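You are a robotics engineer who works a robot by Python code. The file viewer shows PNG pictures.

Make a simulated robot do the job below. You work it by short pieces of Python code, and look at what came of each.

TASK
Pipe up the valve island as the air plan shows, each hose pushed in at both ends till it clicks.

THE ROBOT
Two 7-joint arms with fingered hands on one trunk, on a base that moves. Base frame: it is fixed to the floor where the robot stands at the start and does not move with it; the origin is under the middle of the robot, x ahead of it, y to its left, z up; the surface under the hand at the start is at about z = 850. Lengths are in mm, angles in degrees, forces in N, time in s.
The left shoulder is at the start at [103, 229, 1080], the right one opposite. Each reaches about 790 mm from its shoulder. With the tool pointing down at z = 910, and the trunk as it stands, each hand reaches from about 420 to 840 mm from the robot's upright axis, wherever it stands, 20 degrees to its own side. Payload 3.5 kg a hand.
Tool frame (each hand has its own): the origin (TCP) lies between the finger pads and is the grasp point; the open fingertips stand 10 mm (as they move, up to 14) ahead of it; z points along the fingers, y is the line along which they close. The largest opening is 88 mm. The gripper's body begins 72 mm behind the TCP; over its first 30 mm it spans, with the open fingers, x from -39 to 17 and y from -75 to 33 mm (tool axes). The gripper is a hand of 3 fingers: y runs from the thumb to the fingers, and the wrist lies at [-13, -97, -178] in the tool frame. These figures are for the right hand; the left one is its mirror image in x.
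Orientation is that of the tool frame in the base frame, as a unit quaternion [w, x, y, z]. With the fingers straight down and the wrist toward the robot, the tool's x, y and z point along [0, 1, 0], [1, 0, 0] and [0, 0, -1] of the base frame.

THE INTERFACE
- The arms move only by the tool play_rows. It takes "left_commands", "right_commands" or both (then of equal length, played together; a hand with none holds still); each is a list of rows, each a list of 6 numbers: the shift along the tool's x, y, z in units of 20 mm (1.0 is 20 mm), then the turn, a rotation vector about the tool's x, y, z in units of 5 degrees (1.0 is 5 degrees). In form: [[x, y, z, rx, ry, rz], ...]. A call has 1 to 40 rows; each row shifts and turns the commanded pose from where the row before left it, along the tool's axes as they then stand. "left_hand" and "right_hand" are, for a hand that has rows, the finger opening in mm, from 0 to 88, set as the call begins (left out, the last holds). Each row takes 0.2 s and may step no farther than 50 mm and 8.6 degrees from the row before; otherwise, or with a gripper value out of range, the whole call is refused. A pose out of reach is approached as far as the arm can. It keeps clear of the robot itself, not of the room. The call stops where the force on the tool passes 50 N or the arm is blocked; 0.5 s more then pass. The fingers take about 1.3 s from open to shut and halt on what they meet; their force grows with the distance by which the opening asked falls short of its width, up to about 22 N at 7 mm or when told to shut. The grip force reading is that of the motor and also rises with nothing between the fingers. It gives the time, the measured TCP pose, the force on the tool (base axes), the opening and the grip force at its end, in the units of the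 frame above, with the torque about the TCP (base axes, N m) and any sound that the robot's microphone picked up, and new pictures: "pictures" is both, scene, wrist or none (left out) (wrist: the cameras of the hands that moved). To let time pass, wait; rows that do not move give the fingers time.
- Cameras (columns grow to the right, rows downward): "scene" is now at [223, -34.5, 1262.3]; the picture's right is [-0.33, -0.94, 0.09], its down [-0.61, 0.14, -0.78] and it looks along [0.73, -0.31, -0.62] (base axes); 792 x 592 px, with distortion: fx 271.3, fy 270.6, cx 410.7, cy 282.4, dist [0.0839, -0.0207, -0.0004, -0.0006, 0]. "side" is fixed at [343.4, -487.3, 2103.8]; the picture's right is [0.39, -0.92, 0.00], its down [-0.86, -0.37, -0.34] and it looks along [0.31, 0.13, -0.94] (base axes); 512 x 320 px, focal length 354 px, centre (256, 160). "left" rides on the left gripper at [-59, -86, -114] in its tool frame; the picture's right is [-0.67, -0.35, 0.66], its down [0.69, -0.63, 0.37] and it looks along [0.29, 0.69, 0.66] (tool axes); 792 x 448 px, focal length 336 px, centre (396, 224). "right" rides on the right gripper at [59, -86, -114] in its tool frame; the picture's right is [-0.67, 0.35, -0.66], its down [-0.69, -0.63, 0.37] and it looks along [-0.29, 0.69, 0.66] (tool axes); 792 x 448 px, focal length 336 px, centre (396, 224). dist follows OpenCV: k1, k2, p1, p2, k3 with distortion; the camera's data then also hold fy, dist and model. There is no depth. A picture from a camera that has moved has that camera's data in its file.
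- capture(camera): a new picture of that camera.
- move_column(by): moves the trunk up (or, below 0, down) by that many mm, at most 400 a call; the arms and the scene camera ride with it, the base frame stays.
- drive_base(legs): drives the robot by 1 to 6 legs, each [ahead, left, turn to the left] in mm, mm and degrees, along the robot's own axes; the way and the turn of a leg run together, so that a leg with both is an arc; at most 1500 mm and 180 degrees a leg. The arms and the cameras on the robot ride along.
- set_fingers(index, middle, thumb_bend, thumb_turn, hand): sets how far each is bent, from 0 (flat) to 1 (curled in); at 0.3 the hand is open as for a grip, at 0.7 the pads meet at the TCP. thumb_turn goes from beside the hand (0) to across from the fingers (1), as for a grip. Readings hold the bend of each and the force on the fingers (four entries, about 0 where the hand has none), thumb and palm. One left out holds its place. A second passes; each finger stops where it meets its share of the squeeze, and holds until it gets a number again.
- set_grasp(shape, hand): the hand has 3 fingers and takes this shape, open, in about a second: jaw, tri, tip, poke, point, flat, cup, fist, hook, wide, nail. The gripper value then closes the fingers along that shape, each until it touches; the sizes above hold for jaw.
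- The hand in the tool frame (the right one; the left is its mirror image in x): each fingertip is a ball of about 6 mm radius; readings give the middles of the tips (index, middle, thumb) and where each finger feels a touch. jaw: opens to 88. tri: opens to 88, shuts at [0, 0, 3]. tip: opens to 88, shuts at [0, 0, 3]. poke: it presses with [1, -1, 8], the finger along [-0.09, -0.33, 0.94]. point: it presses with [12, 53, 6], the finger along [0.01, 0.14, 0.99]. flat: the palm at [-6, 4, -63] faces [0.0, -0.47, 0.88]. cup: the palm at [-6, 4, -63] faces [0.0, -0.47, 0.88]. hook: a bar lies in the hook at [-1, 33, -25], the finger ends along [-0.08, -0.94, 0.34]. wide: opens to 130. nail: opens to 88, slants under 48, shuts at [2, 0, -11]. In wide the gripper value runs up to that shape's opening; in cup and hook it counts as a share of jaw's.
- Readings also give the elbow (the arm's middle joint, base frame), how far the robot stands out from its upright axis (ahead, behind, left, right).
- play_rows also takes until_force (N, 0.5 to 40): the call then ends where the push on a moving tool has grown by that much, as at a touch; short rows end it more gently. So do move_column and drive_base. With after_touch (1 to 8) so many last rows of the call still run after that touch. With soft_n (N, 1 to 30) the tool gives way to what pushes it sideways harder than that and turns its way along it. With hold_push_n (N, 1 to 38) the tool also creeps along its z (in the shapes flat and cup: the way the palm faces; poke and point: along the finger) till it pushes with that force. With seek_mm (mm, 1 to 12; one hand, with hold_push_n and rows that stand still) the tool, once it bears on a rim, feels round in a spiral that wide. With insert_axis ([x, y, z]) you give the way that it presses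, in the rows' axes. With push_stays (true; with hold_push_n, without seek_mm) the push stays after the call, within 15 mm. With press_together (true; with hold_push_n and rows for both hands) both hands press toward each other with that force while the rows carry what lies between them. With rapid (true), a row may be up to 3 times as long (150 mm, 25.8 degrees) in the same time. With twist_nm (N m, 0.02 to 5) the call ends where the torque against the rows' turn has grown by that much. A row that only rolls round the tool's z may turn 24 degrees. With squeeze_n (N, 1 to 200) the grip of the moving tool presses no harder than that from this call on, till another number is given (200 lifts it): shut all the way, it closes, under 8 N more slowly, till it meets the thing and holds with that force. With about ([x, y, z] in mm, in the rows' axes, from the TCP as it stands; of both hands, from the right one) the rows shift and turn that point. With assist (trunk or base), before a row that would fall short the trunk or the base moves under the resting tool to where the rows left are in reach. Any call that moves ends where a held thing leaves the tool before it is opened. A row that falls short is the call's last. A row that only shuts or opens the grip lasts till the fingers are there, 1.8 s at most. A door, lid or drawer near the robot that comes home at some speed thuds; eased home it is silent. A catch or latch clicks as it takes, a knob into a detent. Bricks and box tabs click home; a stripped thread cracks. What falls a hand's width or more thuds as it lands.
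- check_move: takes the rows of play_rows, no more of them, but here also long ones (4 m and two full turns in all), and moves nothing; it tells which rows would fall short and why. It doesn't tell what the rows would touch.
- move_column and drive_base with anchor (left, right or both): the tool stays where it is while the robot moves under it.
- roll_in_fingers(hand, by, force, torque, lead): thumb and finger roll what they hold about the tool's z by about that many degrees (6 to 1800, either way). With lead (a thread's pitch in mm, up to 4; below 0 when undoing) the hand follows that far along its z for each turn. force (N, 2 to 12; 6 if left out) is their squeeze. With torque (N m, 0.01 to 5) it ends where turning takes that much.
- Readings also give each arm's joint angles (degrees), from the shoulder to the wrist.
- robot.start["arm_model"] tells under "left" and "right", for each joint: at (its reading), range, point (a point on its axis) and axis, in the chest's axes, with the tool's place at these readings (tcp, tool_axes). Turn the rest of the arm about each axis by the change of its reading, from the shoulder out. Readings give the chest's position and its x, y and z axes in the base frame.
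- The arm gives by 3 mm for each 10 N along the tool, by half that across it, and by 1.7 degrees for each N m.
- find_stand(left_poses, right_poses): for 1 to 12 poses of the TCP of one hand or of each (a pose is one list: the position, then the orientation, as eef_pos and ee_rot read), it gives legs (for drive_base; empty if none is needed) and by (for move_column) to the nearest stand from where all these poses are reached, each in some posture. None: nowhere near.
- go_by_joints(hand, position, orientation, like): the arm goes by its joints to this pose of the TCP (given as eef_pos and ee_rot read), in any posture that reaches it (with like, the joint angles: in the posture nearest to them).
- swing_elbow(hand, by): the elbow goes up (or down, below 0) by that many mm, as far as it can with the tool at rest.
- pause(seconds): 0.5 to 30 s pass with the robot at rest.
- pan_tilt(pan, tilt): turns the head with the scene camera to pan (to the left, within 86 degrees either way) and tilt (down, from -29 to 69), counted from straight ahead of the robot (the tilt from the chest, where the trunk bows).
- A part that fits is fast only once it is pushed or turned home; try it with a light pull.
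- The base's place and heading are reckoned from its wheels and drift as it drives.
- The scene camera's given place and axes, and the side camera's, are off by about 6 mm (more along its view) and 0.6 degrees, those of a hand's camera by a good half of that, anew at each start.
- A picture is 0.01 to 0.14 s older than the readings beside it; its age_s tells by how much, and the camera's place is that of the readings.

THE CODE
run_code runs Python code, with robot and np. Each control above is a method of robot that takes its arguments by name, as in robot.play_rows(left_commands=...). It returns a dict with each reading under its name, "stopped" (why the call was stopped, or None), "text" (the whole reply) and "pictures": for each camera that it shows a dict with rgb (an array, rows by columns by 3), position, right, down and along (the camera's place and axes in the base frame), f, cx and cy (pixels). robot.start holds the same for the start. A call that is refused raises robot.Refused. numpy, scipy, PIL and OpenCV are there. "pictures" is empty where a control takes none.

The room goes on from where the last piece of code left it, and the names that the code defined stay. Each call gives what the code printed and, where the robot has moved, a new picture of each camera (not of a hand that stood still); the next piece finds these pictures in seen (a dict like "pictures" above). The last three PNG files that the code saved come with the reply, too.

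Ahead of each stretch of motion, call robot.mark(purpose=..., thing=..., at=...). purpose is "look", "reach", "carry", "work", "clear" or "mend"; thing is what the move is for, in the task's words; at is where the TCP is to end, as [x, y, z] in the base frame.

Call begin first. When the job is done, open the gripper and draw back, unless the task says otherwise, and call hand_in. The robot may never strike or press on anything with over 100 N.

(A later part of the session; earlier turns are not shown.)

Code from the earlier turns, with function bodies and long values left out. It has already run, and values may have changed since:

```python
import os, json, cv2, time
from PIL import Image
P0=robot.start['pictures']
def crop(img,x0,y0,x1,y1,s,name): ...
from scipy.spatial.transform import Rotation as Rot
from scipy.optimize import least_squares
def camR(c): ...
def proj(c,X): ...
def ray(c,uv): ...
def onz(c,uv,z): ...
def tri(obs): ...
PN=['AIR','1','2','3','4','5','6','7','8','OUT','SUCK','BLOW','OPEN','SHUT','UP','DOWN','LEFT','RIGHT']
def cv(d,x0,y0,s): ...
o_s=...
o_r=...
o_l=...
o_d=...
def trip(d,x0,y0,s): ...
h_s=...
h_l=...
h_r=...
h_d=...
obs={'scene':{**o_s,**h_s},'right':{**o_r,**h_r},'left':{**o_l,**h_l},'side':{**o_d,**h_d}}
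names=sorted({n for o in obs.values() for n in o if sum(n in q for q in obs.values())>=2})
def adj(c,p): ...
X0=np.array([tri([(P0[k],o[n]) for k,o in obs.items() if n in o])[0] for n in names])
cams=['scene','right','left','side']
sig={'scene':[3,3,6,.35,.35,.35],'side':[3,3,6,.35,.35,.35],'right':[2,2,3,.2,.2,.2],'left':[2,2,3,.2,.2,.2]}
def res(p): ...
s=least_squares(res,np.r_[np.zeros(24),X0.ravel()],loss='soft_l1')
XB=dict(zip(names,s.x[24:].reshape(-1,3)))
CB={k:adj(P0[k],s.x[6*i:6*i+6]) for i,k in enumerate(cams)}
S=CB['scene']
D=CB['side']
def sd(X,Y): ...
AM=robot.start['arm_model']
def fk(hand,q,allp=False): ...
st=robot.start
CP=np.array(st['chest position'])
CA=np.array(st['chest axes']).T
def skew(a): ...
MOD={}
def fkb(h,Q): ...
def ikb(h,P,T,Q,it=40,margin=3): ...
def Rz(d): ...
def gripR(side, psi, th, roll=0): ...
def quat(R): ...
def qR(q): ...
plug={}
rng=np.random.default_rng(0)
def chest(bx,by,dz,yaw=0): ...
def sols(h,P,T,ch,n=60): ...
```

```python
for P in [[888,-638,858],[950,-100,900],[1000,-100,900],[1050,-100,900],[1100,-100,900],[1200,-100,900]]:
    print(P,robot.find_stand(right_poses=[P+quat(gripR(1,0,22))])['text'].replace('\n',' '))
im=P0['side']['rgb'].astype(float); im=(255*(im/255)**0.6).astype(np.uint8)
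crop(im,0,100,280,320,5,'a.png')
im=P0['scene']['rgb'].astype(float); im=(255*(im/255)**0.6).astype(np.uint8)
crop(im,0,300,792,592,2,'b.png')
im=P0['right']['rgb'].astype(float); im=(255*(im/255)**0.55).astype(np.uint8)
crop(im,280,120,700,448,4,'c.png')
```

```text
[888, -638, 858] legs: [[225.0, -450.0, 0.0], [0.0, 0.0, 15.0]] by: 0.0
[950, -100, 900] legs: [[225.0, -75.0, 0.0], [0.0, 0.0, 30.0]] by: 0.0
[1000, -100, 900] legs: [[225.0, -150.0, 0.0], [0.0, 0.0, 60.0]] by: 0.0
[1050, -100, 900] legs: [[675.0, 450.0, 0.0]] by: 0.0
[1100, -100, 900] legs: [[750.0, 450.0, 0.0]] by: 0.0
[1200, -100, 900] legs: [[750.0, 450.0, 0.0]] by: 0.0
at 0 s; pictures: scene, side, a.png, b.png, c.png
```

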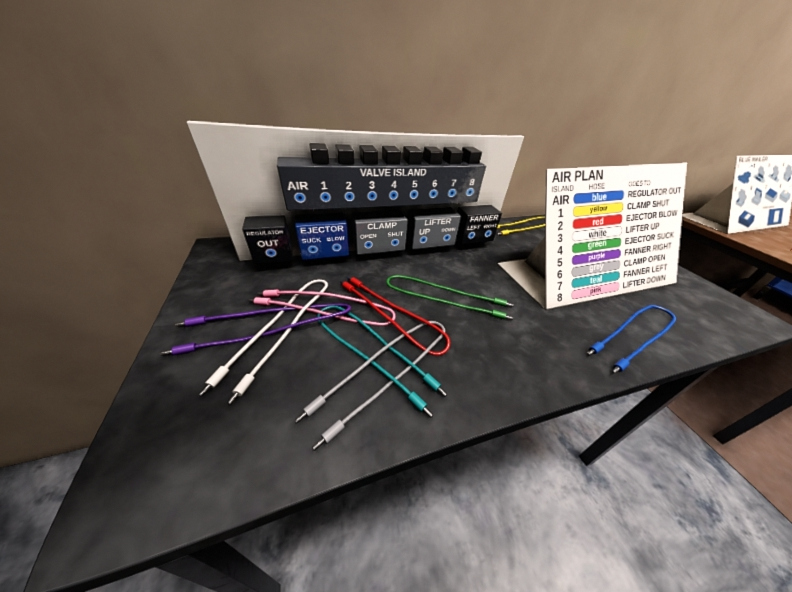

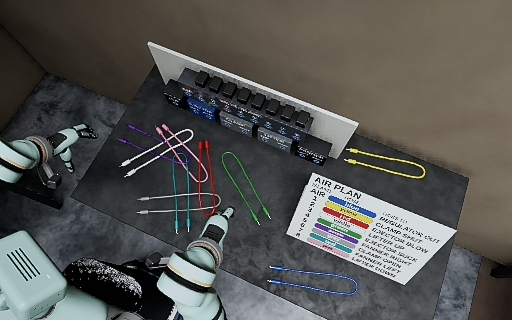

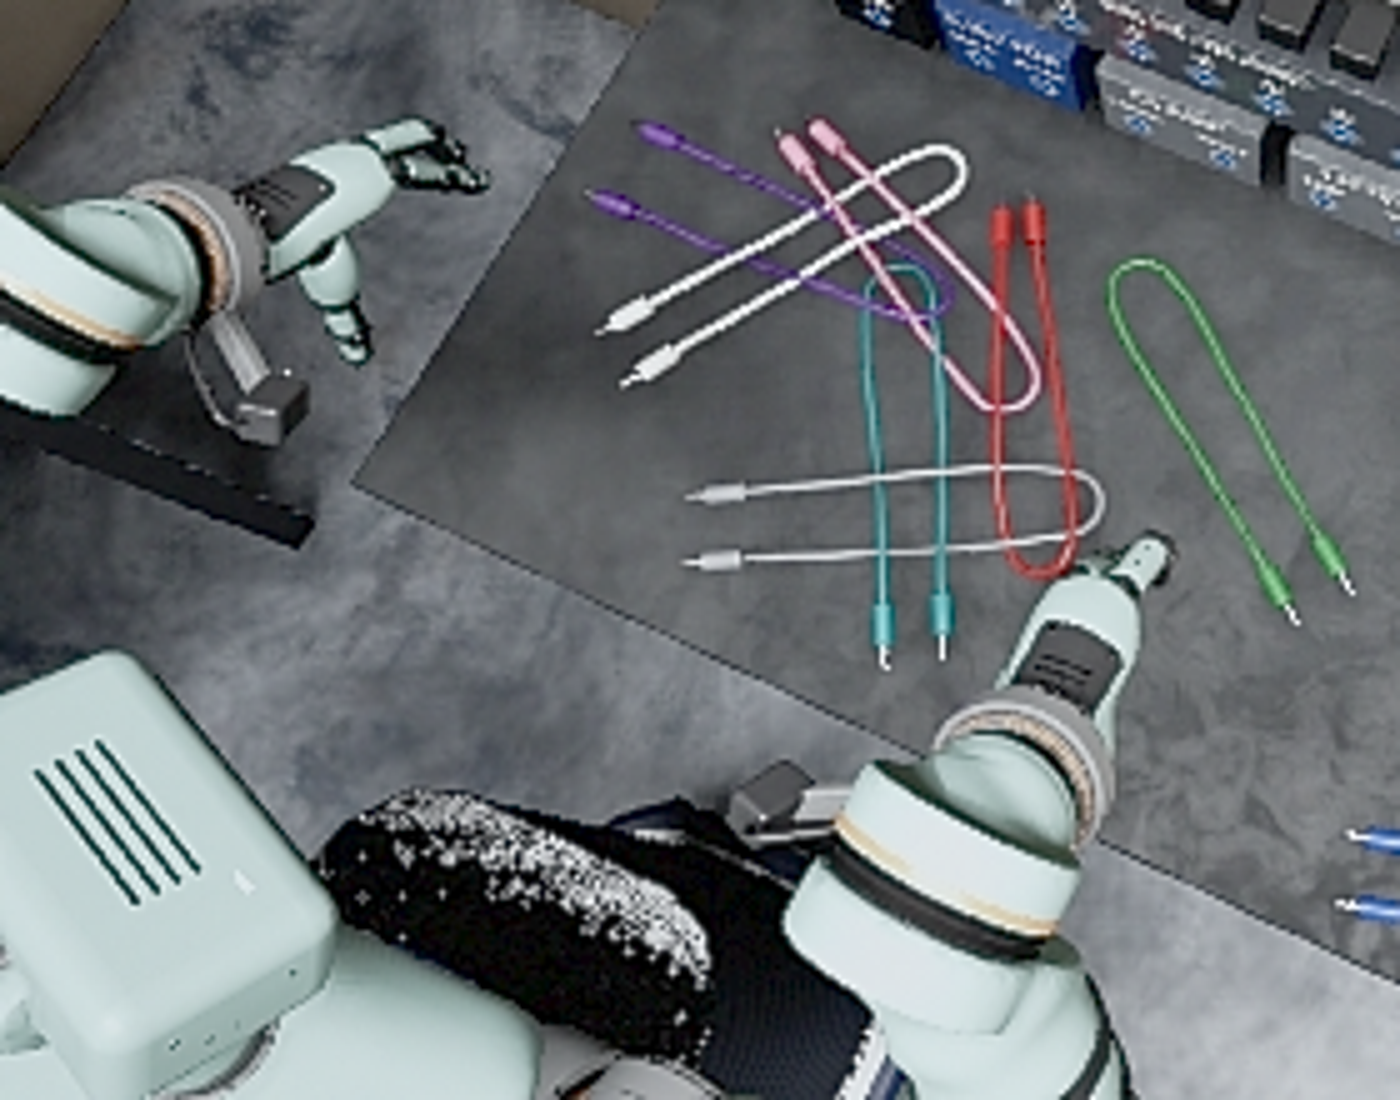

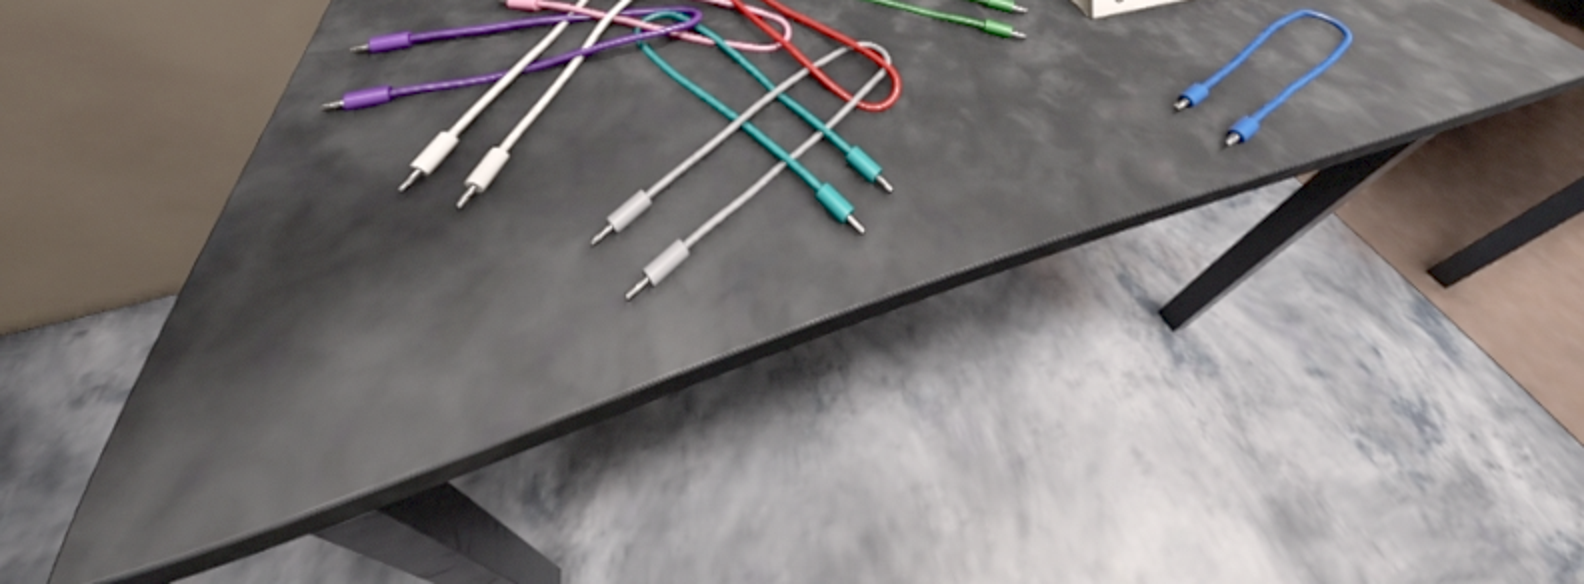

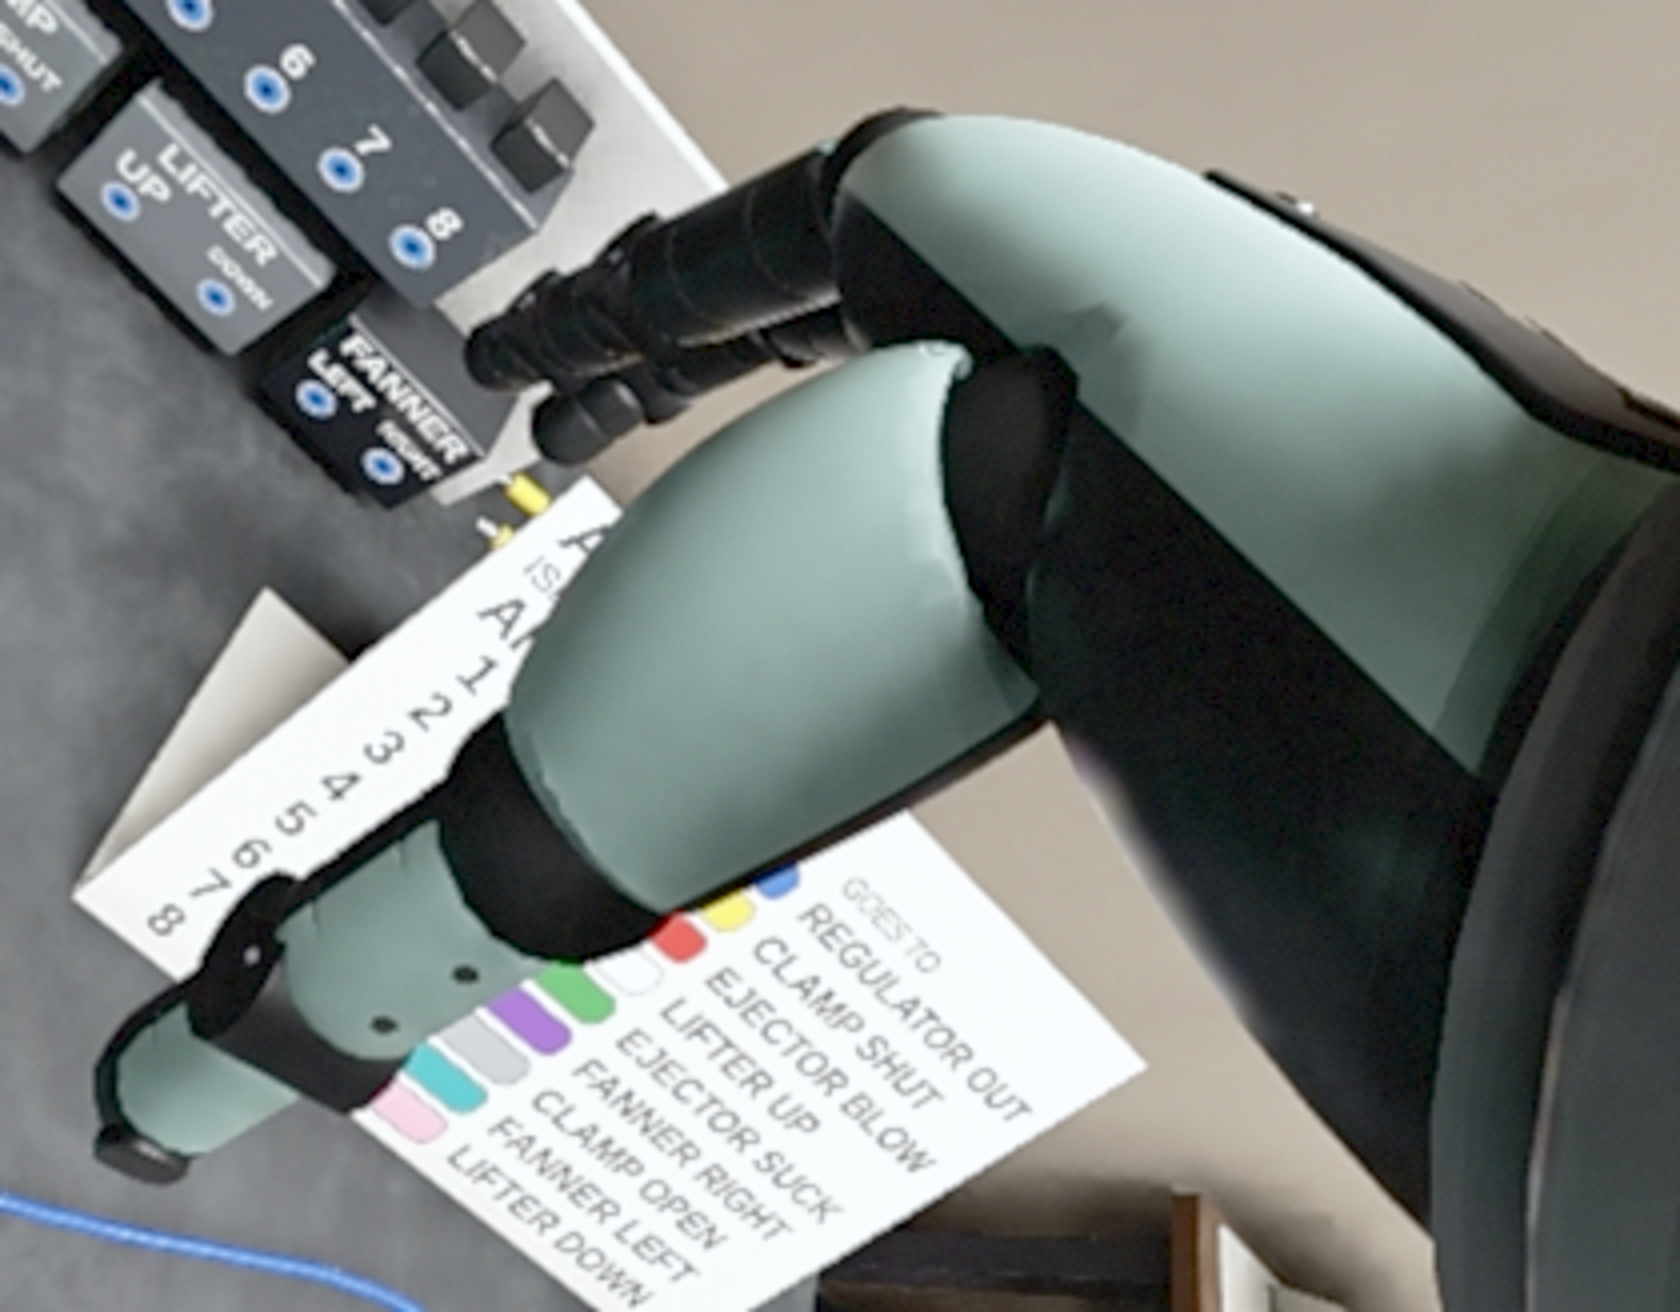

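```python
def dbox(P,c,hs,R=None):
    d=P-np.array(c); 
    if R is not None: d=d@R
    q=np.abs(d)-np.array(hs); return np.linalg.norm(np.maximum(q,0),axis=-1)+np.minimum(q.max(-1),0)
Rcard=Rot.from_euler('y',29.9,degrees=True).as_matrix()
def d_card(P): return np.minimum(dbox(P,[621,-721.5,983],[3,211,151],Rcard),dbox(P,[690,-721,900],[50,150,50]))
def d_panel(P):
    R=Rz(-0.97)
    return np.minimum.reduce([dbox(P,[892,-226,992],[6,360,144],R),dbox(P,[858,-223,1040],[30,229,45],R),dbox(P,[860,-249,1098],[22,191,15],R),dbox(P,[858,-222,912],[30,322,45],R)])
def d_table(P): return dbox(P,[680,-402,830],[330,655,19.5],Rz(-1))
def d_env(P): return np.minimum.reduce([d_card(P),d_panel(P),d_table(P)])
def d_body(Pc): # chest frame
    return np.minimum(dbox(Pc,[5,0,-180],[70,95,240])-45,dbox(Pc,[120,-10,175],[70,60,40])-30)
def armpts(pts):
    # samples along the arm: (N,k,3), radii
    sh,el,wr,fl=pts[:,2],pts[:,3],pts[:,5],pts[:,6]; fo=pts[:,4]
    L=[sh*.5+el*.5,el,fo,fo*.66+wr*.34,fo*.33+wr*.67,wr,fl]
    return np.stack(L,1),np.array([55,58,50,48,48,52,45.])
def handpts(h):
    s=1 if h=='right' else -1
    H=np.array([[59,-86,-114,22],[30,-75,-118,15],[-13,-45,-110,37],[-11,-20,-85,28],[-8,15,-70,24],[-3,25,-40,14],[0,-35,-45,15]],float); H[:,0]*=s; return H
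def clear(h,Q,ch):
    cp,ca=ch; p,R,pts,axs=fkb(h,Q); A,r=armpts(pts); H=handpts(h); HP=p[:,None]+H[:,:3]@R.transpose(0,2,1)
    e=(d_env(cp+A@ca.T)-r)[:,:5].min(1); e2=(d_env(cp+A@ca.T)-r)[:,5:].min(1); e3=(d_env(cp+HP@ca.T)-H[:,3]).min(1)
    b=np.minimum((d_body(A[:,1:])-r[1:]).min(1),(d_body(HP)-H[:,3]).min(1))
    return e,np.minimum(e2,e3),b
def quality(h,Q):
    lim=MOD[h]['lim']; m=np.minimum(Q-lim[:,0],lim[:,1]-Q); m[:,3]=np.minimum(m[:,3],Q[:,3]-20); return m.min(1)
def best(h,P,T,ch,n=40):
    Q,pts=sols(h,P,T,ch,n)
    if len(Q)==0: return -99,None
    e,e2,b=clear(h,Q,ch); sc=np.minimum.reduce([quality(h,Q),e,b+10,np.where(e2>0,99,e2)]); i=sc.argmax(); return sc[i],Q[i]
t0=time.time()
for dz in [0,120]:
  for h,side in [('right',1),('right',-1),('left',-1),('left',1)]:
    print('dz',dz,h,side,'insert at OPEN / 3, base offset y from port')
    th=22 if (h=='right')==(side==1) else 33
    for n in ['OPEN','3']:
      print('   ',n,[ (oy,int(best(h,XB[n]-[17,0,0],gripR(side,-1,th),chest(215-dz*0.25,XB[n][1]+oy,dz),24)[0])) for oy in ([-150,0,150,300,450,600] if h=='right' else [150,0,-150,-300,-450,-600])])
print(time.time()-t0)
```

```text
dz 0 right 1 insert at OPEN / 3, base offset y from port
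    OPEN [(-150, 13), (0, 37), (150, 44), (300, 53), (450, 43), (600, -99)]
    3 [(-150, 33), (0, 25), (150, 50), (300, 49), (450, 36), (600, -99)]
dz 0 right -1 insert at OPEN / 3, base offset y from port
    OPEN [(-150, -99), (0, 16), (150, 20), (300, 19), (450, 12), (600, 34)]
    3 [(-150, -99), (0, 20), (150, 28), (300, 23), (450, 23), (600, 41)]
dz 0 left -1 insert at OPEN / 3, base offset y from port
    OPEN [(150, 43), (0, 26), (-150, 47), (-300, 56), (-450, 41), (-600, -99)]
    3 [(150, 43), (0, 46), (-150, 39), (-300, 61), (-450, 34), (-600, -99)]
dz 0 left 1 insert at OPEN / 3, base offset y from port
    OPEN [(150, -99), (0, 31), (-150, 25), (-300, 20), (-450, 13), (-600, 24)]
    3 [(150, -99), (0, -99), (-150, 26), (-300, 12), (-450, 23), (-600, 41)]
dz 120 right 1 insert at OPEN / 3, base offset y from port
    OPEN [(-150, 32), (0, 42), (150, 59), (300, 55), (450, 25), (600, -99)]
    3 [(-150, 38), (0, 44), (150, 53), (300, 60), (450, 32), (600, -99)]
dz 120 right -1 insert at OPEN / 3, base offset y from port
    OPEN [(-150, -99), (0, 29), (150, 21), (300, 29), (450, 25), (600, 52)]
    3 [(-150, -99), (0, 28), (150, 29), (300, 21), (450, 35), (600, 57)]
dz 120 left -1 insert at OPEN / 3, base offset y from port
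    OPEN [(150, 32), (0, 57), (-150, 60), (-300, 54), (-450, 22), (-600, -99)]
    3 [(150, 38), (0, 60), (-150, 55), (-300, 59), (-450, 29), (-600, -99)]
dz 120 left 1 insert at OPEN / 3, base offset y from port
    OPEN [(150, -99), (0, 25), (-150, 30), (-300, 32), (-450, 25), (-600, 51)]
    3 [(150, -99), (0, 31), (-150, 16), (-300, 22), (-450, 26), (-600, 58)]
6.423151731491089
at 0 s; pictures: none, as the robot has not moved
```

```python
def score(h,Q,ch):
    e,e2,b=clear(h,Q,ch); return np.minimum.reduce([quality(h,Q),e,b+10])
def track(h,Ps,Ts,Q0,chs,k=6,step=7):
    # follow a path from several start postures, choosing the elbow greedily; returns Q[n,steps,7], score[n,steps]
    Q=Q0.copy(); n=len(Q); out=[];sc=[]
    for i,(P,T) in enumerate(zip(Ps,Ts)):
        ch=chs[i] if isinstance(chs,list) else chs; cp,ca=ch
        p,R,pts,axs=fkb(h,Q); J=np.concatenate([np.cross(axs,p[:,None]-pts)/200,axs],2).transpose(0,2,1)
        ns=np.linalg.svd(J)[2][:,-1]
        C=(Q[:,None]+ns[:,None]*np.array([-2,-1,0,1,2])[None,:,None]*step).reshape(-1,7)
        C,e,_=ikb(h,np.tile(ca.T@(P-cp),(len(C),1)),np.tile(ca.T@T,(len(C),1,1)),C,it=8)
        jump=np.abs(C-np.repeat(Q,5,0)).max(1)
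        s=np.where((e<1.5)&(jump<45),score(h,C,ch),-99-e).reshape(n,5); j=s.argmax(1)
        Q=C.reshape(n,5,7)[np.arange(n),j]; out.append(Q); sc.append(s.max(1))
    return np.stack(out,1),np.stack(sc,1)
def pathtest(h,side,th,Pg,psi,port,ch,ch2=None):
    ch2=ch2 or ch
    Pi=XB[port]-[17,0,0]; Q,pts=sols(h,Pi,gripR(side,-1,th),ch2,30)
    if len(Q)==0: return -99,None
    s0=score(h,Q,ch2); o=np.argsort(-s0)[:10]; Q=Q[o]; s0=s0[o]
    bestv=(-199,None)
    for ps in {psi,psi-360*np.sign(psi)}:
        if abs(ps)>270: continue
        n=int(max(abs(ps)/12,np.linalg.norm(Pg-Pi)/50,4))+1; u=np.linspace(0,1,n+1)[1:]
        Ps=[Pi+(Pg-Pi)*a+[-40*np.sin(np.pi*a),0,60*np.sin(np.pi*a)] for a in u]; Ts=[gripR(side,-1+(ps+1)*a,th) for a in u]
        chs=[(ch2[0]+(ch[0]-ch2[0])*a,ch[1]) for a in u]
        QQ,S_=track(h,Ps,Ts,Q,chs); v=np.minimum(S_.min(1),s0); i=v.argmax()
        if v[i]>bestv[0]: bestv=(v[i],ps,QQ[i,-1].round(),Q[i].round())
    return bestv
PLAN={'blue':('AIR','OUT'),'yellow':('1','SHUT'),'red':('2','BLOW'),'white':('3','UP'),'green':('4','SUCK'),'purple':('5','RIGHT'),'grey':('6','OPEN'),'teal':('7','LEFT'),'pink':('8','DOWN')}
t0=time.time()
for dz in [100]:
  ch=chest(205-dz*0.25,-180,dz)
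  for k in ['redA','greenA','tealB','greyA','pinkA','whiteB','purpleB','blueA']:
    print(k,plug[k][0],round(plug[k][1]))
    for h,side in [('right',1),('right',-1),('left',-1),('left',1)]:
        th=22 if (h=='right')==(side==1) else 30
        print('   ',h,side,pathtest(h,side,th,plug[k][0],plug[k][1],PLAN[k[:-1]][1],ch))
print(time.time()-t0)
```

```text
redA [726.78 -93.27 855.61] 29
    right 1 (np.float64(44.11781579291012), np.float64(29.13115992306872), array([ 89.,  29., -79.,  75., 120., -49., -62.]), array([106.,  24., -99.,  64., 117., -31., -33.]))
    right -1 (-99, None)
    left -1 (np.float64(29.285276265462414), np.float64(29.13115992306872), array([ 47.,  36., -35., 111.,  58., -84.,  14.]), array([ 59.,  29., -20.,  82.,  91., -90., -37.]))
    left 1 (np.float64(27.40292705857486), np.float64(29.13115992306872), array([ 109.,   16., -112.,   72., -131.,  122.,  -16.]), array([ 117.,   23., -120.,   78., -131.,   97.,  -29.]))
greenA [ 557.97 -390.46  856.07] -130
    right 1 (np.float64(13.154266200046123), np.float64(230.03068900845676), array([ 126.,   33., -134.,  131., -131.,   90.,  -55.]), array([ 116.,   10., -119.,   51.,  -37.,   24.,  113.]))
    right -1 (-99, None)
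    left -1 (np.float64(-113.92958025419533), np.float64(-129.96931099154324), array([ 101.,  -20.,  -77.,   22.,  161., -129., -117.]), array([  62.,   -4.,   33.,   82.,   71., -135.,  -47.]))
    left 1 (np.float64(7.005777347770252), np.float64(230.03068900845676), array([ 119.,   10., -117.,   98.,   21.,  -27.,  158.]), array([ 114.,   33., -117.,   85., -139.,   99.,  -30.]))
tealB [ 448.63 -183.61  858.26] -152
    right 1 (np.float64(-46.018613447814154), np.float64(208.21220784338772), array([ 113.,    4., -102.,  106., -114.,  120.,  -46.]), array([  51.,   50.,  -15.,   79., -121.,   90.,   73.]))
    right -1 (np.float64(20.900925848038696), np.float64(-151.78779215661228), array([ 107.,   34., -111.,  111.,  -47.,   46.,  114.]), array([ 114.,   51., -123.,   96., -143.,   90.,  -27.]))
    left -1 (-99, None)
    left 1 (-99, None)
greyA [464.9   -3.48 857.46] 120
    right 1 (np.float64(21.172328487664966), np.float64(119.54216693090547), array([102.,  -2., -90.,  69., -78.,  93.,  16.]), array([  83.,   35.,  -64.,   77., -115.,   55.,  124.]))
    right -1 (np.float64(3.9617029022842303), np.float64(119.54216693090547), array([ 130.,    1., -119.,  119.,   29.,  -59., -168.]), array([ 122.,   -4., -133.,   48.,  134.,  -94., -160.]))
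    left -1 (np.float64(-105.35958277894883), np.float64(-240.45783306909453), array([ 162.,  -20., -139.,  141., -106.,   32.,   -5.]), array([  65.,   23.,  -29.,   78., -144.,   84.,  100.]))
    left 1 (np.float64(22.424157995528816), np.float64(119.54216693090547), array([ 108.,   50., -119.,  117.,  -69.,   76.,   77.]), array([ 112.,   12., -108.,   62., -142.,  111.,  -40.]))
pinkA [722.85  79.48 852.54] 57
    right 1 (np.float64(-142.13741098168015), np.float64(57.08094055775408), array([ 92., -19.,  -1.,  16.,  76., -92., -90.]), array([  89.,  -15.,   87.,   85.,   28., -139.,  -82.]))
    right -1 (np.float64(4.806775179097649), np.float64(57.08094055775408), array([ 103.,  -18.,  -95.,   40., -156.,   80.,  -62.]), array([ 105.,   44., -105.,   91., -155.,  109.,  -38.]))
    left -1 (np.float64(12.113673617403727), np.float64(57.08094055775408), array([ 31.,  46., -18., 117.,  54., -88.,  27.]), array([ 94.,  -4., -54.,  32.,  88., -56., -38.]))
    left 1 (-99, None)
whiteB [531.5   92.09 855.25] 146
    right 1 (np.float64(-154.4181239011625), np.float64(145.5309528163542), array([ 108.,  -20.,  -90.,   35.,  161., -112., -133.]), array([  63.,  -10.,   37.,   85.,   63., -135.,  -49.]))
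    right -1 (np.float64(1.0884973583536066), np.float64(145.5309528163542), array([ 95.,   5., -90.,  82.,  73., -34.,  71.]), array([  56.,   -5.,  -11.,   82.,   10., -139.,  163.]))
    left -1 (np.float64(9.315658076459016), np.float64(-214.4690471836458), array([ 122.,   46., -138.,  135., -132.,   93.,  -51.]), array([100.,  18., -85.,  57., -93.,  41., 128.]))
    left 1 (-99, None)
purpleB [629.23 184.85 854.49] 91
    right 1 (-199, None)
    right -1 (np.float64(-114.72424360669693), np.float64(-269.3585575614659), array([102., -20., -92.,  48.,  57., -59., 139.]), array([  97.,   64., -101.,   98., -161.,  100.,  -43.]))
    left -1 (-99, None)
    left 1 (-99, None)
blueA [ 431.65 -529.53  852.25] 105
    right 1 (-99, None)
    right -1 (-99, None)
    left -1 (-199, None)
    left 1 (-199, None)
13.03567385673523
at 0 s; pictures: none, as the robot has not moved
```

```python
LOG=[]
def upd(r,tag=''):
    global st
    if 'left_eef_pos' in r or 'right_eef_pos' in r:
        st={**st,**{k:v for k,v in r.items() if k!='pictures'}}
    LOG.append((tag,{k:v for k,v in r.items() if k!='pictures'}))
    return r
st={k:v for k,v in robot.start.items() if k!='pictures'}
robot.mark(purpose='reach',thing='grey hose',at=[465,-3,860])
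r=upd(robot.move_column(by=130),'col'); print(r['text'])
```

```text
t: 2.1
left_eef_pos: [468.6, 26.8, 1414.8]
left_ee_rot: [0.001, 0.707, 0.707, -0.001]
left_ft_force: [0.3, 1.0, -0.7]
left_moment: [0.01, 0.01, 0.0]
left_gripper_width: 87.7
left_grip_force: 0.0
left_shape: jaw
left_bend: [0.3, 0.3, 0.3, 0.97]
left_finger forces: [0.1, 0.1, 0.0, 0.1, 0.0, 0.1]
left_fingertips: [[-5.0, 49.1, 1.5], [8.8, 50.0, 3.1], [-1.1, -49.8, 0.5]]
left_joint angles: [144.8, 43.1, -85.7, 67.6, 143.0, -114.6, 93.7]
left_elbow: [236.1, 261.6, 1463.7]
right_eef_pos: [414.5, -370.4, 1461.2]
right_ee_rot: [0.0, 0.707, 0.707, 0.001]
right_ft_force: [0.0, -0.2, 0.4]
right_moment: [-0.01, -0.02, -0.03]
right_gripper_width: 87.4
right_grip_force: 0.1
right_shape: jaw
right_bend: [0.3, 0.3, 0.3, 0.97]
right_finger forces: [0.0, 0.1, 0.1, 0.0, 0.0, 0.0]
right_fingertips: [[5.7, 48.7, 1.7], [-8.5, 49.5, 2.9], [0.1, -50.2, 0.8]]
right_joint angles: [145.1, 83.3, -83.6, 69.9, 151.8, -134.7, 69.6]
right_elbow: [153.2, -445.1, 1414.0]
trunk travel left (down, up): [-270.0, 185.0]
robot x, y, heading: [-2.8, 0.9, 0.0]
stands out: [532.0, 230.0, 328.0, 512.0]
chest position: [0.9, -1.2, 1193.1]
chest axes: [[0.9955, 0.0001, -0.0942], [0.0, 1.0, 0.0013], [0.0942, -0.0013, 0.9955]]
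head pan, tilt: [-19.8, 23.9]
at 2 s; pictures: scene, right, left, side
```

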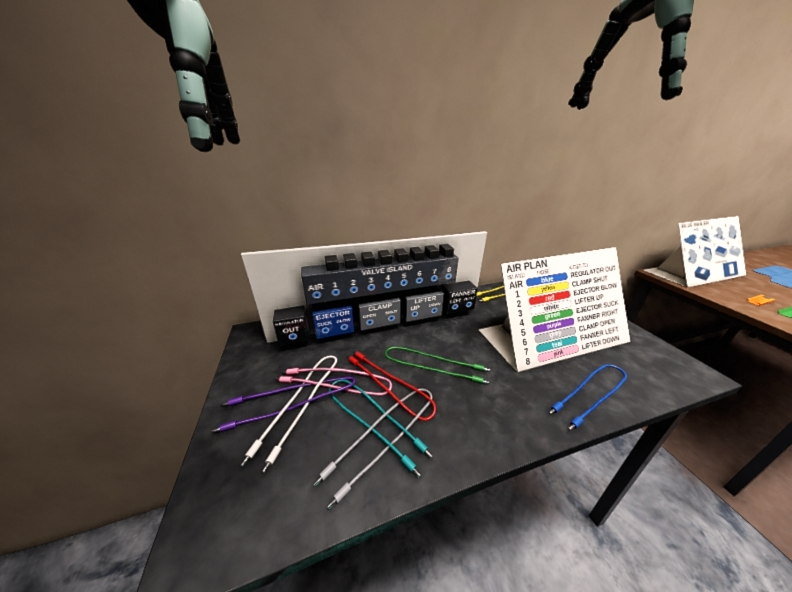

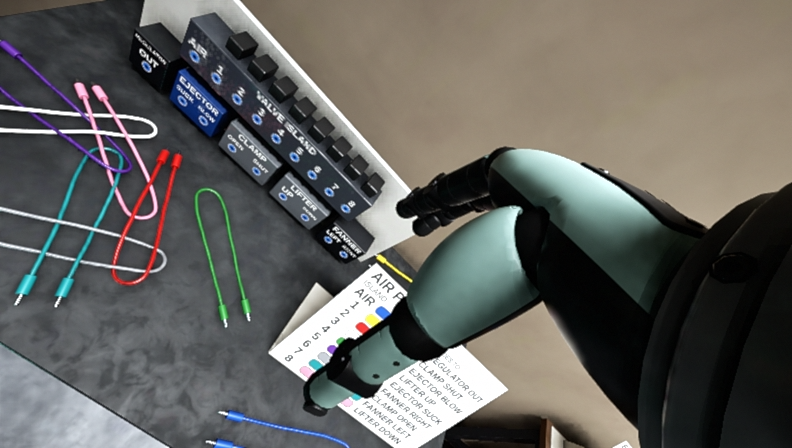

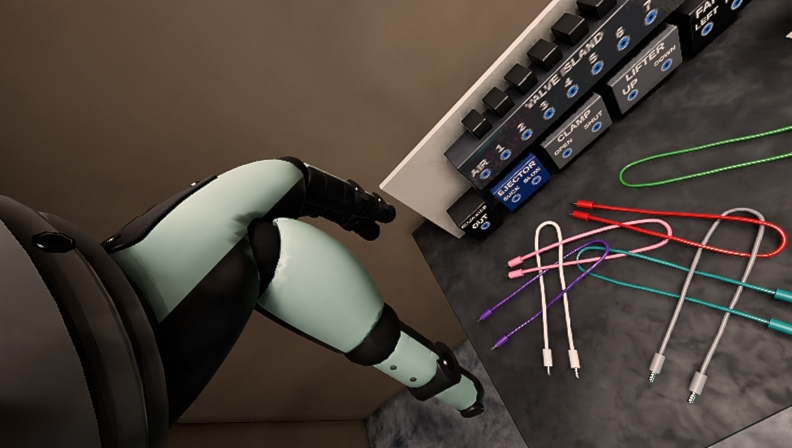

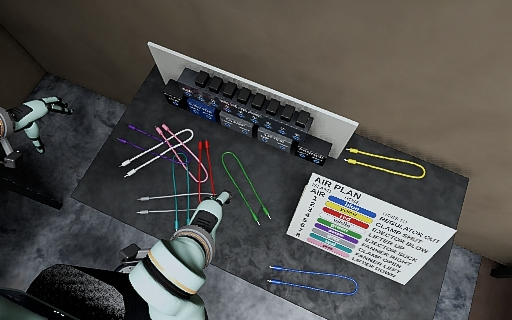

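```python
P1={k:dict(v) for k,v in seen.items()}
for k in ['left','right']:
    print(k,P1[k]['position'],P1[k]['position']-P0[k]['position'],P1[k]['along'],P0[k]['along'])
    for PP,s_ in [(P0,robot.start),(P1,st)]:
        R=qR(s_[k+'_ee_rot']); print('  cam in tool',R.T@(PP[k]['position']-s_[k+'_eef_pos']), (camR(PP[k])@R).round(3).tolist())
        cp=np.array(s_['chest position']); ca=np.array(s_['chest axes']).T; p,T=fk(k,s_[k+'_joint angles']); print('  fk',cp+ca@p-s_[k+'_eef_pos'])
for P in [[900,-100,900],[930,-100,900],[960,-100,900],[1000,-100,900]]:
    print(P,robot.find_stand(right_poses=[P+quat(gripR(1,0,22))])['text'].replace('\n',' '))
def chest(bx,by,dz,yaw=0):
    b=np.radians(max(0,15.1-9.7*dz/130)); hip=np.array([-24.6,-2.2,765.5+dz]); Rb=Rot.from_euler('y',b).as_matrix()
    return Rz(yaw)@(hip+Rb@[0,0,300.])+[bx,by,0],Rz(yaw)@Rb
print(chest(-2.8,0.9,0)[0],chest(-2.8,0.9,130)[0])
S1=P1['scene']
print('neighbour leg',onz(S1,(730,492),0),'own right leg',onz(S1,(598,523),0),'nb corner',onz(S1,(636,272),849),onz(S1,(791,342),849),'table corner',onz(S1,(741,386),849))
print('wall-ish',onz(S1,(0,553),0),onz(S1,(163,507),0))
print('left leg',onz(P0['scene'],(225,545),700))
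im=S1['rgb'].astype(float); im=(255*(im/255)**0.7).astype(np.uint8)
crop(im,440,200,792,560,4,'a.png')
crop(P1['right']['rgb'],230,220,450,448,5,'b.png')
```

```text
left [ 381.8  -30.5 1526.8] [ -0.1   1.3 127.2] [ 0.69  0.29 -0.66] [ 0.69  0.29 -0.66]
  cam in tool [ -60.46  -84.96 -114.19] [[-0.669, -0.348, 0.657], [0.686, -0.629, 0.365], [0.286, 0.695, 0.66]]
  fk [-3.81  0.09  2.1 ]
  cam in tool [ -57.62  -86.8  -111.84] [[-0.668, -0.347, 0.658], [0.686, -0.631, 0.364], [0.289, 0.694, 0.659]]
  fk [-4.61  2.62  0.16]
right [ 329.1 -311.3 1574.5] [ -0.1  -1.5 130.6] [ 0.7  -0.28 -0.66] [ 0.69 -0.28 -0.66]
  cam in tool [  59.92  -84.51 -111.23] [[-0.669, 0.352, -0.654], [-0.687, -0.629, 0.364], [-0.284, 0.693, 0.663]]
  fk [-4.66  2.13  2.13]
  cam in tool [  59.26  -85.24 -113.34] [[-0.67, 0.348, -0.656], [-0.686, -0.629, 0.367], [-0.285, 0.696, 0.659]]
  fk [-4.6   1.8   1.45]
[900, -100, 900] legs: [[300.0, -75.0, 0.0]] by: -100.0
[930, -100, 900] legs: [[225.0, -75.0, 0.0], [0.0, 0.0, 30.0]] by: -100.0
[960, -100, 900] legs: [[225.0, -75.0, 0.0], [0.0, 0.0, 30.0]] by: -100.0
[1000, -100, 900] legs: [[600.0, 450.0, 0.0]] by: -200.0
[  50.75   -1.3  1055.14] [   0.83   -1.3  1194.17]
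neighbour leg [  290.32 -1668.74     0.  ] own right leg [ 387.96 -994.47    0.  ] nb corner [  899.71 -1467.41   849.  ] [  400.05 -1424.87   849.  ] table corner [  340.28 -1039.64   849.  ]
wall-ish [1046.05 1183.22    0.  ] [1030.54  682.47    0.  ]
left leg [379.63 135.16 700.  ]
at 2 s; pictures: scene, side, a.png, b.png
```

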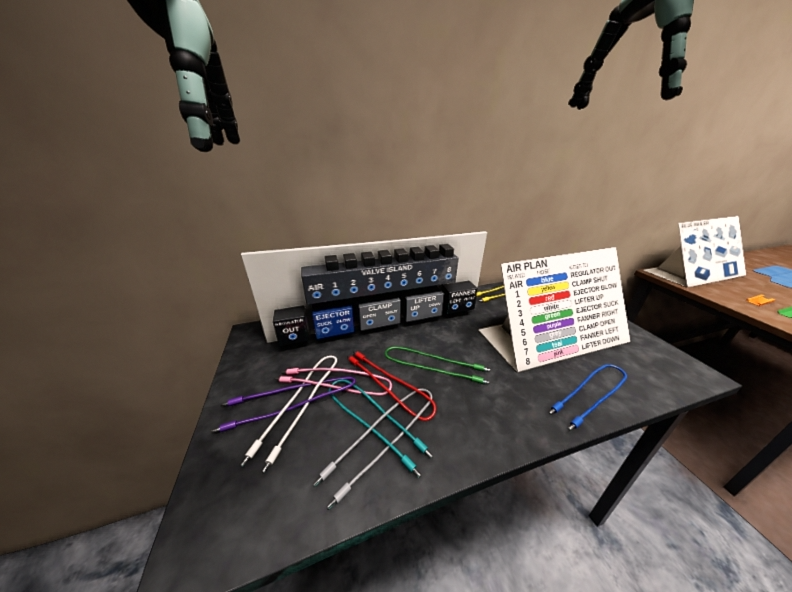

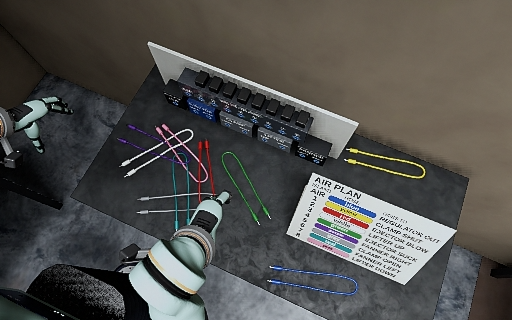

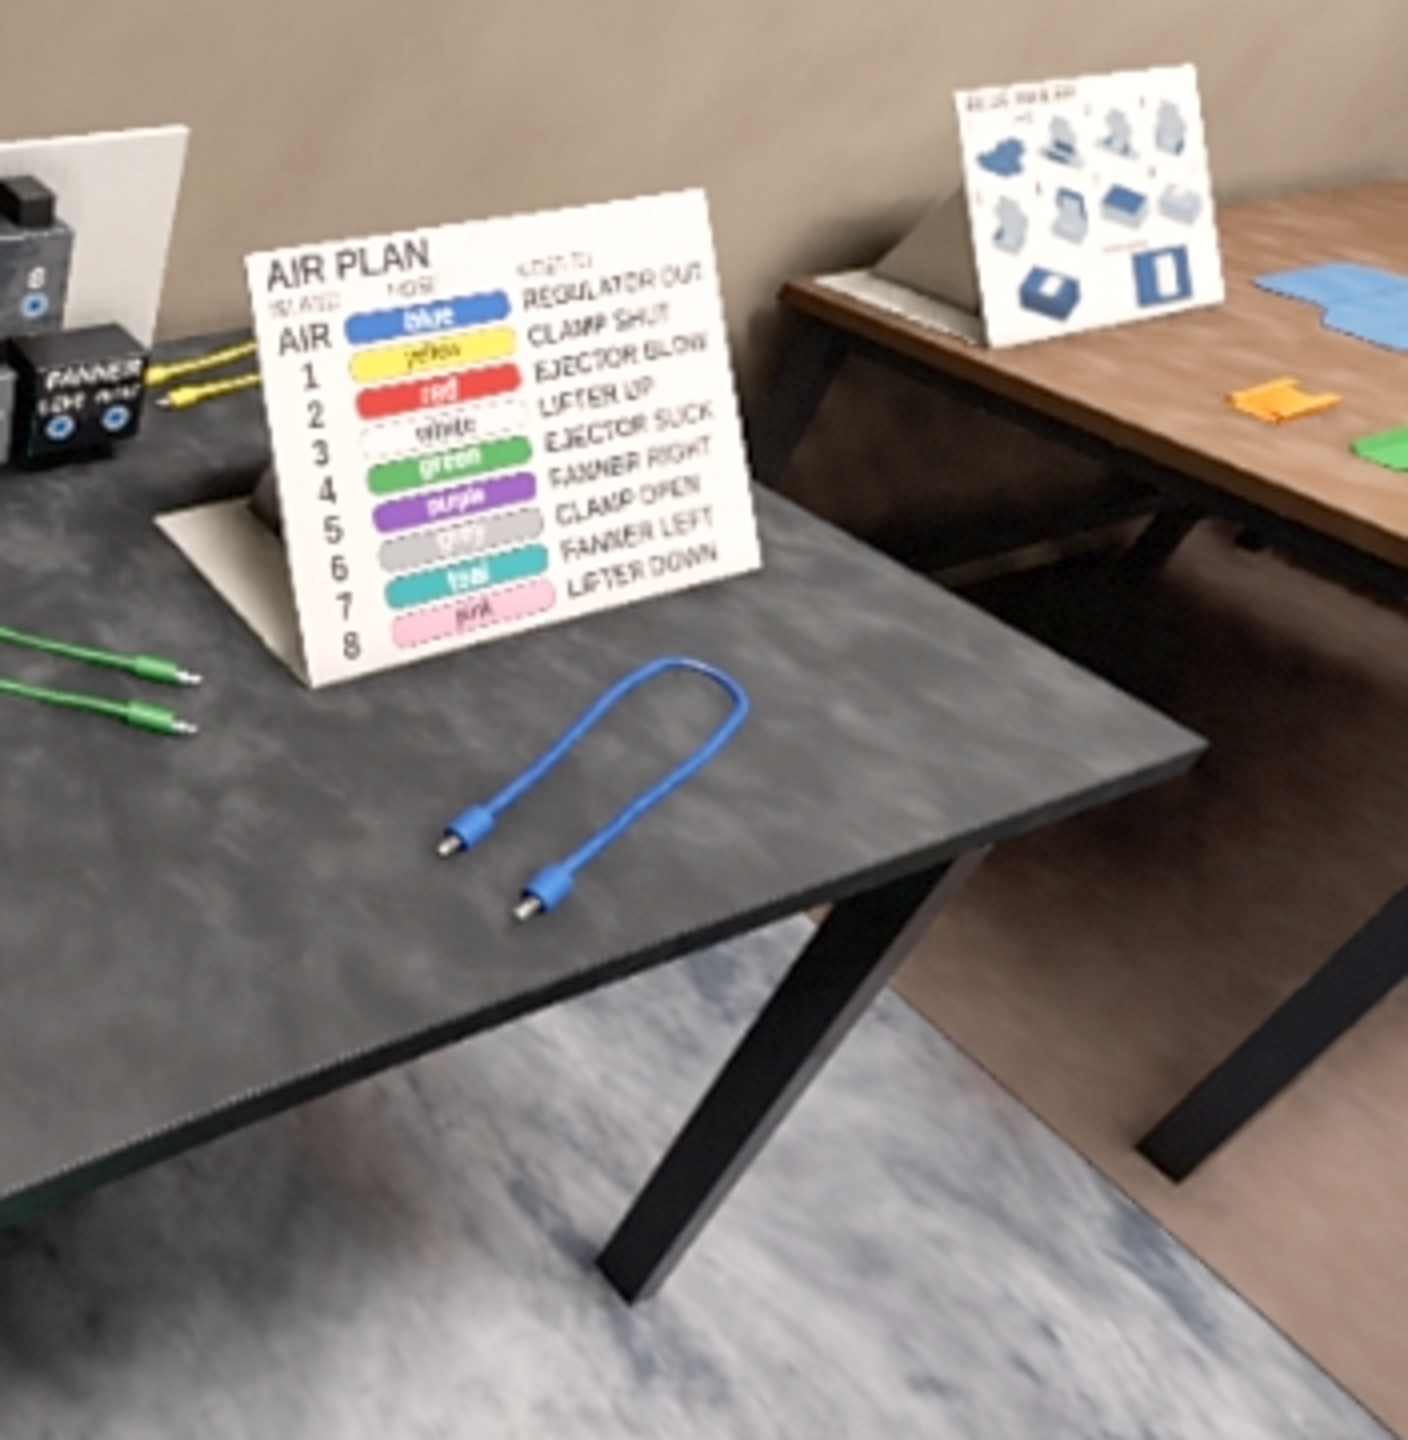

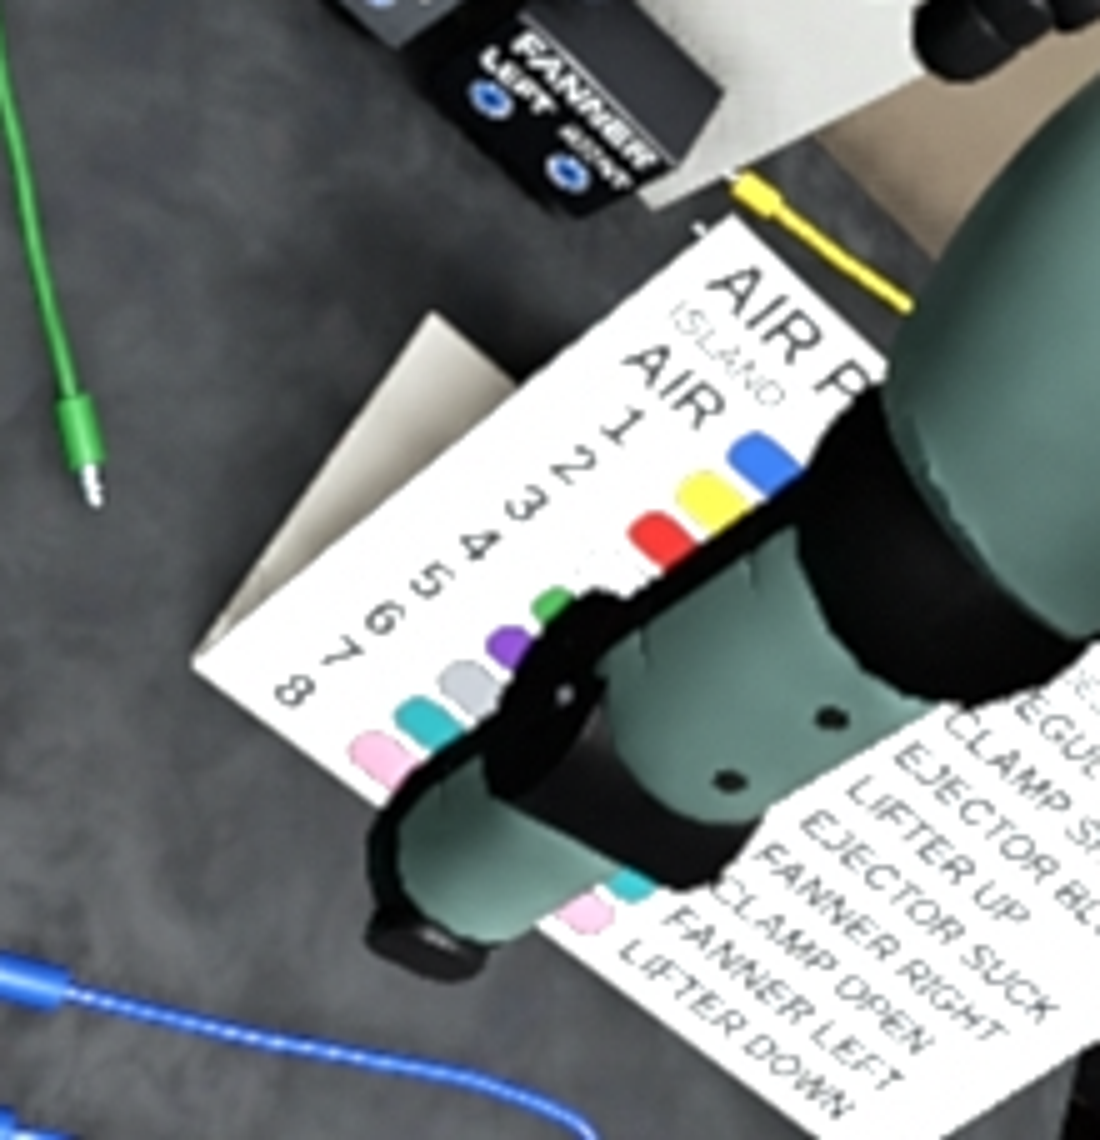

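```python
t0=time.time()
def insy(h,port,by):  # nearest base y from which the port is handy
    py=XB[port][1]; lo,hi=(py-30,py+380) if h=='right' else (py-380,py+30)
    return float(np.clip(by,lo,hi))
for k in ['redA','greenA','tealB','greyA','pinkA','whiteB','purpleB','blueA']:
    port=PLAN[k[:-1]][1]; print(k,plug[k][0],round(plug[k][1]),port)
    for h,side in [('right',1),('left',-1)]:
        out=[]
        for by in range(-650,101,125):
            d=plug[k][0][1]-by
            if (h=='right' and (d>330 or d<-560)) or (h=='left' and (d<-330 or d>560)): continue
            v=pathtest(h,side,22,plug[k][0],plug[k][1],port,chest(235,by,130),chest(235,insy(h,port,by),130))
            if v[0]>0: out.append((by,int(insy(h,port,by)),int(v[0]),int(v[1]),'+' if v[2][5]>0 else '-'))
        print('   ',h,side,out)
print(time.time()-t0)
```

```text
redA [726.78 -93.27 855.61] 29 BLOW
    right 1 [(-275, -115, 27, 29, '+'), (-150, -115, 43, 29, '-'), (-25, -25, 45, 29, '-'), (100, 100, 45, 29, '-')]
    left -1 [(-650, -465, 37, 29, '+'), (-525, -465, 37, 29, '+'), (-400, -400, 34, 29, '+'), (-275, -275, 30, 29, '-'), (-150, -150, 33, 29, '-'), (-25, -55, 44, 29, '-'), (100, -55, 22, 29, '-')]
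greenA [ 557.97 -390.46  856.07] -130 SUCK
    right 1 [(-400, -60, 23, 230, '+'), (-275, -60, 28, 230, '+'), (-150, -60, 15, 230, '+'), (-25, -25, 4, -129, '-'), (100, 100, 6, -129, '-')]
    left -1 [(-650, -410, 37, -129, '+'), (-525, -410, 37, -129, '+'), (-400, -400, 39, -129, '+'), (-275, -275, 19, -129, '+')]
tealB [ 448.63 -183.61  858.26] -152 LEFT
    right 1 []
    left -1 [(-650, -650, 24, -151, '+'), (-525, -525, 15, -151, '+'), (-400, -432, 16, -151, '+'), (-275, -432, 29, -151, '+'), (-150, -432, 31, -151, '+'), (-25, -432, 6, -151, '+')]
greyA [464.9   -3.48 857.46] 120 OPEN
    right 1 [(-150, -150, 21, 119, '+'), (-25, -25, 32, 119, '+'), (100, 100, 26, 119, '+')]
    left -1 [(-525, -525, 9, 119, '-'), (-150, -150, 10, -240, '+'), (-25, -133, 21, -240, '+'), (100, -133, 4, -240, '+')]
pinkA [722.85  79.48 852.54] 57 DOWN
    right 1 [(-25, -25, 6, 57, '-'), (100, -4, 22, 57, '-')]
    left -1 [(-400, -400, 29, 57, '-'), (-275, -354, 25, 57, '-'), (-150, -354, 25, 57, '-'), (-25, -354, 30, 57, '-'), (100, -354, 39, 57, '-')]
whiteB [531.5   92.09 855.25] 146 UP
    right 1 [(-25, -25, 14, 145, '+'), (100, 66, 40, 145, '+')]
    left -1 [(-400, -400, 3, 145, '-'), (-275, -283, 8, -214, '+'), (-150, -283, 16, -214, '+'), (-25, -283, 26, -214, '+'), (100, -283, 24, -214, '+')]
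purpleB [629.23 184.85 854.49] 91 RIGHT
    right 1 []
    left -1 [(-275, -486, 11, 90, '-'), (-150, -486, 9, 90, '-'), (-25, -486, 12, 90, '-'), (100, -486, 22, 90, '-')]
blueA [ 431.65 -529.53  852.25] 105 OUT
    right 1 [(-650, 26, 30, 105, '+'), (-525, 26, 28, 105, '-'), (-400, 26, 18, 105, '-'), (-275, 26, 16, 105, '+'), (-150, 26, 23, 105, '+'), (-25, 26, 29, 105, '+')]
    left -1 []
54.99904179573059
at 2 s; pictures: none, as the robot has not moved
```

```python
PW={n:XB[n].copy() for n in PN}
PYAW=-0.97
def sample(c,X):
    sh=X.shape[:-1]; uv=proj(c,X.reshape(-1,3)).reshape(*sh,2).astype(np.float32)-0.5
    return cv2.remap(c['rgb'],uv[...,0],uv[...,1],cv2.INTER_CUBIC,borderMode=cv2.BORDER_CONSTANT)
def rect(c,X,half=20,res=0.25,yaw=None):
    yaw=PYAW if yaw is None else yaw
    g=np.arange(-half,half+1e-6,res); ey=Rz(yaw)@[0,-1,0]
    return sample(c,X+g[None,:,None]*ey+g[:,None,None]*np.array([0,0,-1.]))
rows_=[]
for k in ['left','right','scene']:
    rows_.append(np.hstack([rect(CB[k],PW[n]) for n in ['1','3','5','OUT','SUCK','OPEN','SHUT','UP']]))
Image.fromarray(np.vstack(rows_)).save('a.png')
pp=np.mean([rect(CB['left'],PW[n]).astype(float) for n in ['1','2','3','4']],0)
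g=np.arange(-20,20.01,.25); rr=np.hypot(g[None],g[:,None])
for r_ in np.arange(0,13,.5): print(r_,pp[(rr>=r_)&(rr<r_+.5)].mean(0).round())
def topview(c,x0,x1,y0,y1,z,res=0.25):
    xs=np.arange(x1,x0,-res); ys=np.arange(y1,y0,-res); X=np.stack([*np.meshgrid(xs,ys,indexing='ij'),np.full((len(xs),len(ys)),z)],-1); return sample(c,X)
Image.fromarray(np.hstack([topview(CB[k],390,500,-60,40,856,0.2) for k in ['left','scene','side']])).save('b.png')
```

```text
0.0 [ 0.  0. 20.]
0.5 [ 0.  2. 23.]
1.0 [ 1.  6. 31.]
1.5 [ 3. 13. 44.]
2.0 [ 8. 24. 61.]
2.5 [15. 38. 80.]
3.0 [ 26.  55. 102.]
3.5 [ 37.  71. 122.]
4.0 [ 45.  82. 138.]
4.5 [ 50.  89. 147.]
5.0 [ 52.  92. 151.]
5.5 [ 54.  94. 151.]
6.0 [ 60.  97. 151.]
6.5 [ 72. 104. 153.]
7.0 [ 91. 117. 160.]
7.5 [116. 136. 172.]
8.0 [144. 157. 186.]
8.5 [168. 174. 196.]
9.0 [181. 182. 198.]
9.5 [178. 176. 186.]
10.0 [161. 155. 161.]
10.5 [132. 125. 129.]
11.0 [101.  93.  96.]
11.5 [75. 67. 68.]
12.0 [55. 47. 48.]
12.5 [43. 36. 37.]
at 2 s; pictures: a.png, b.png
```

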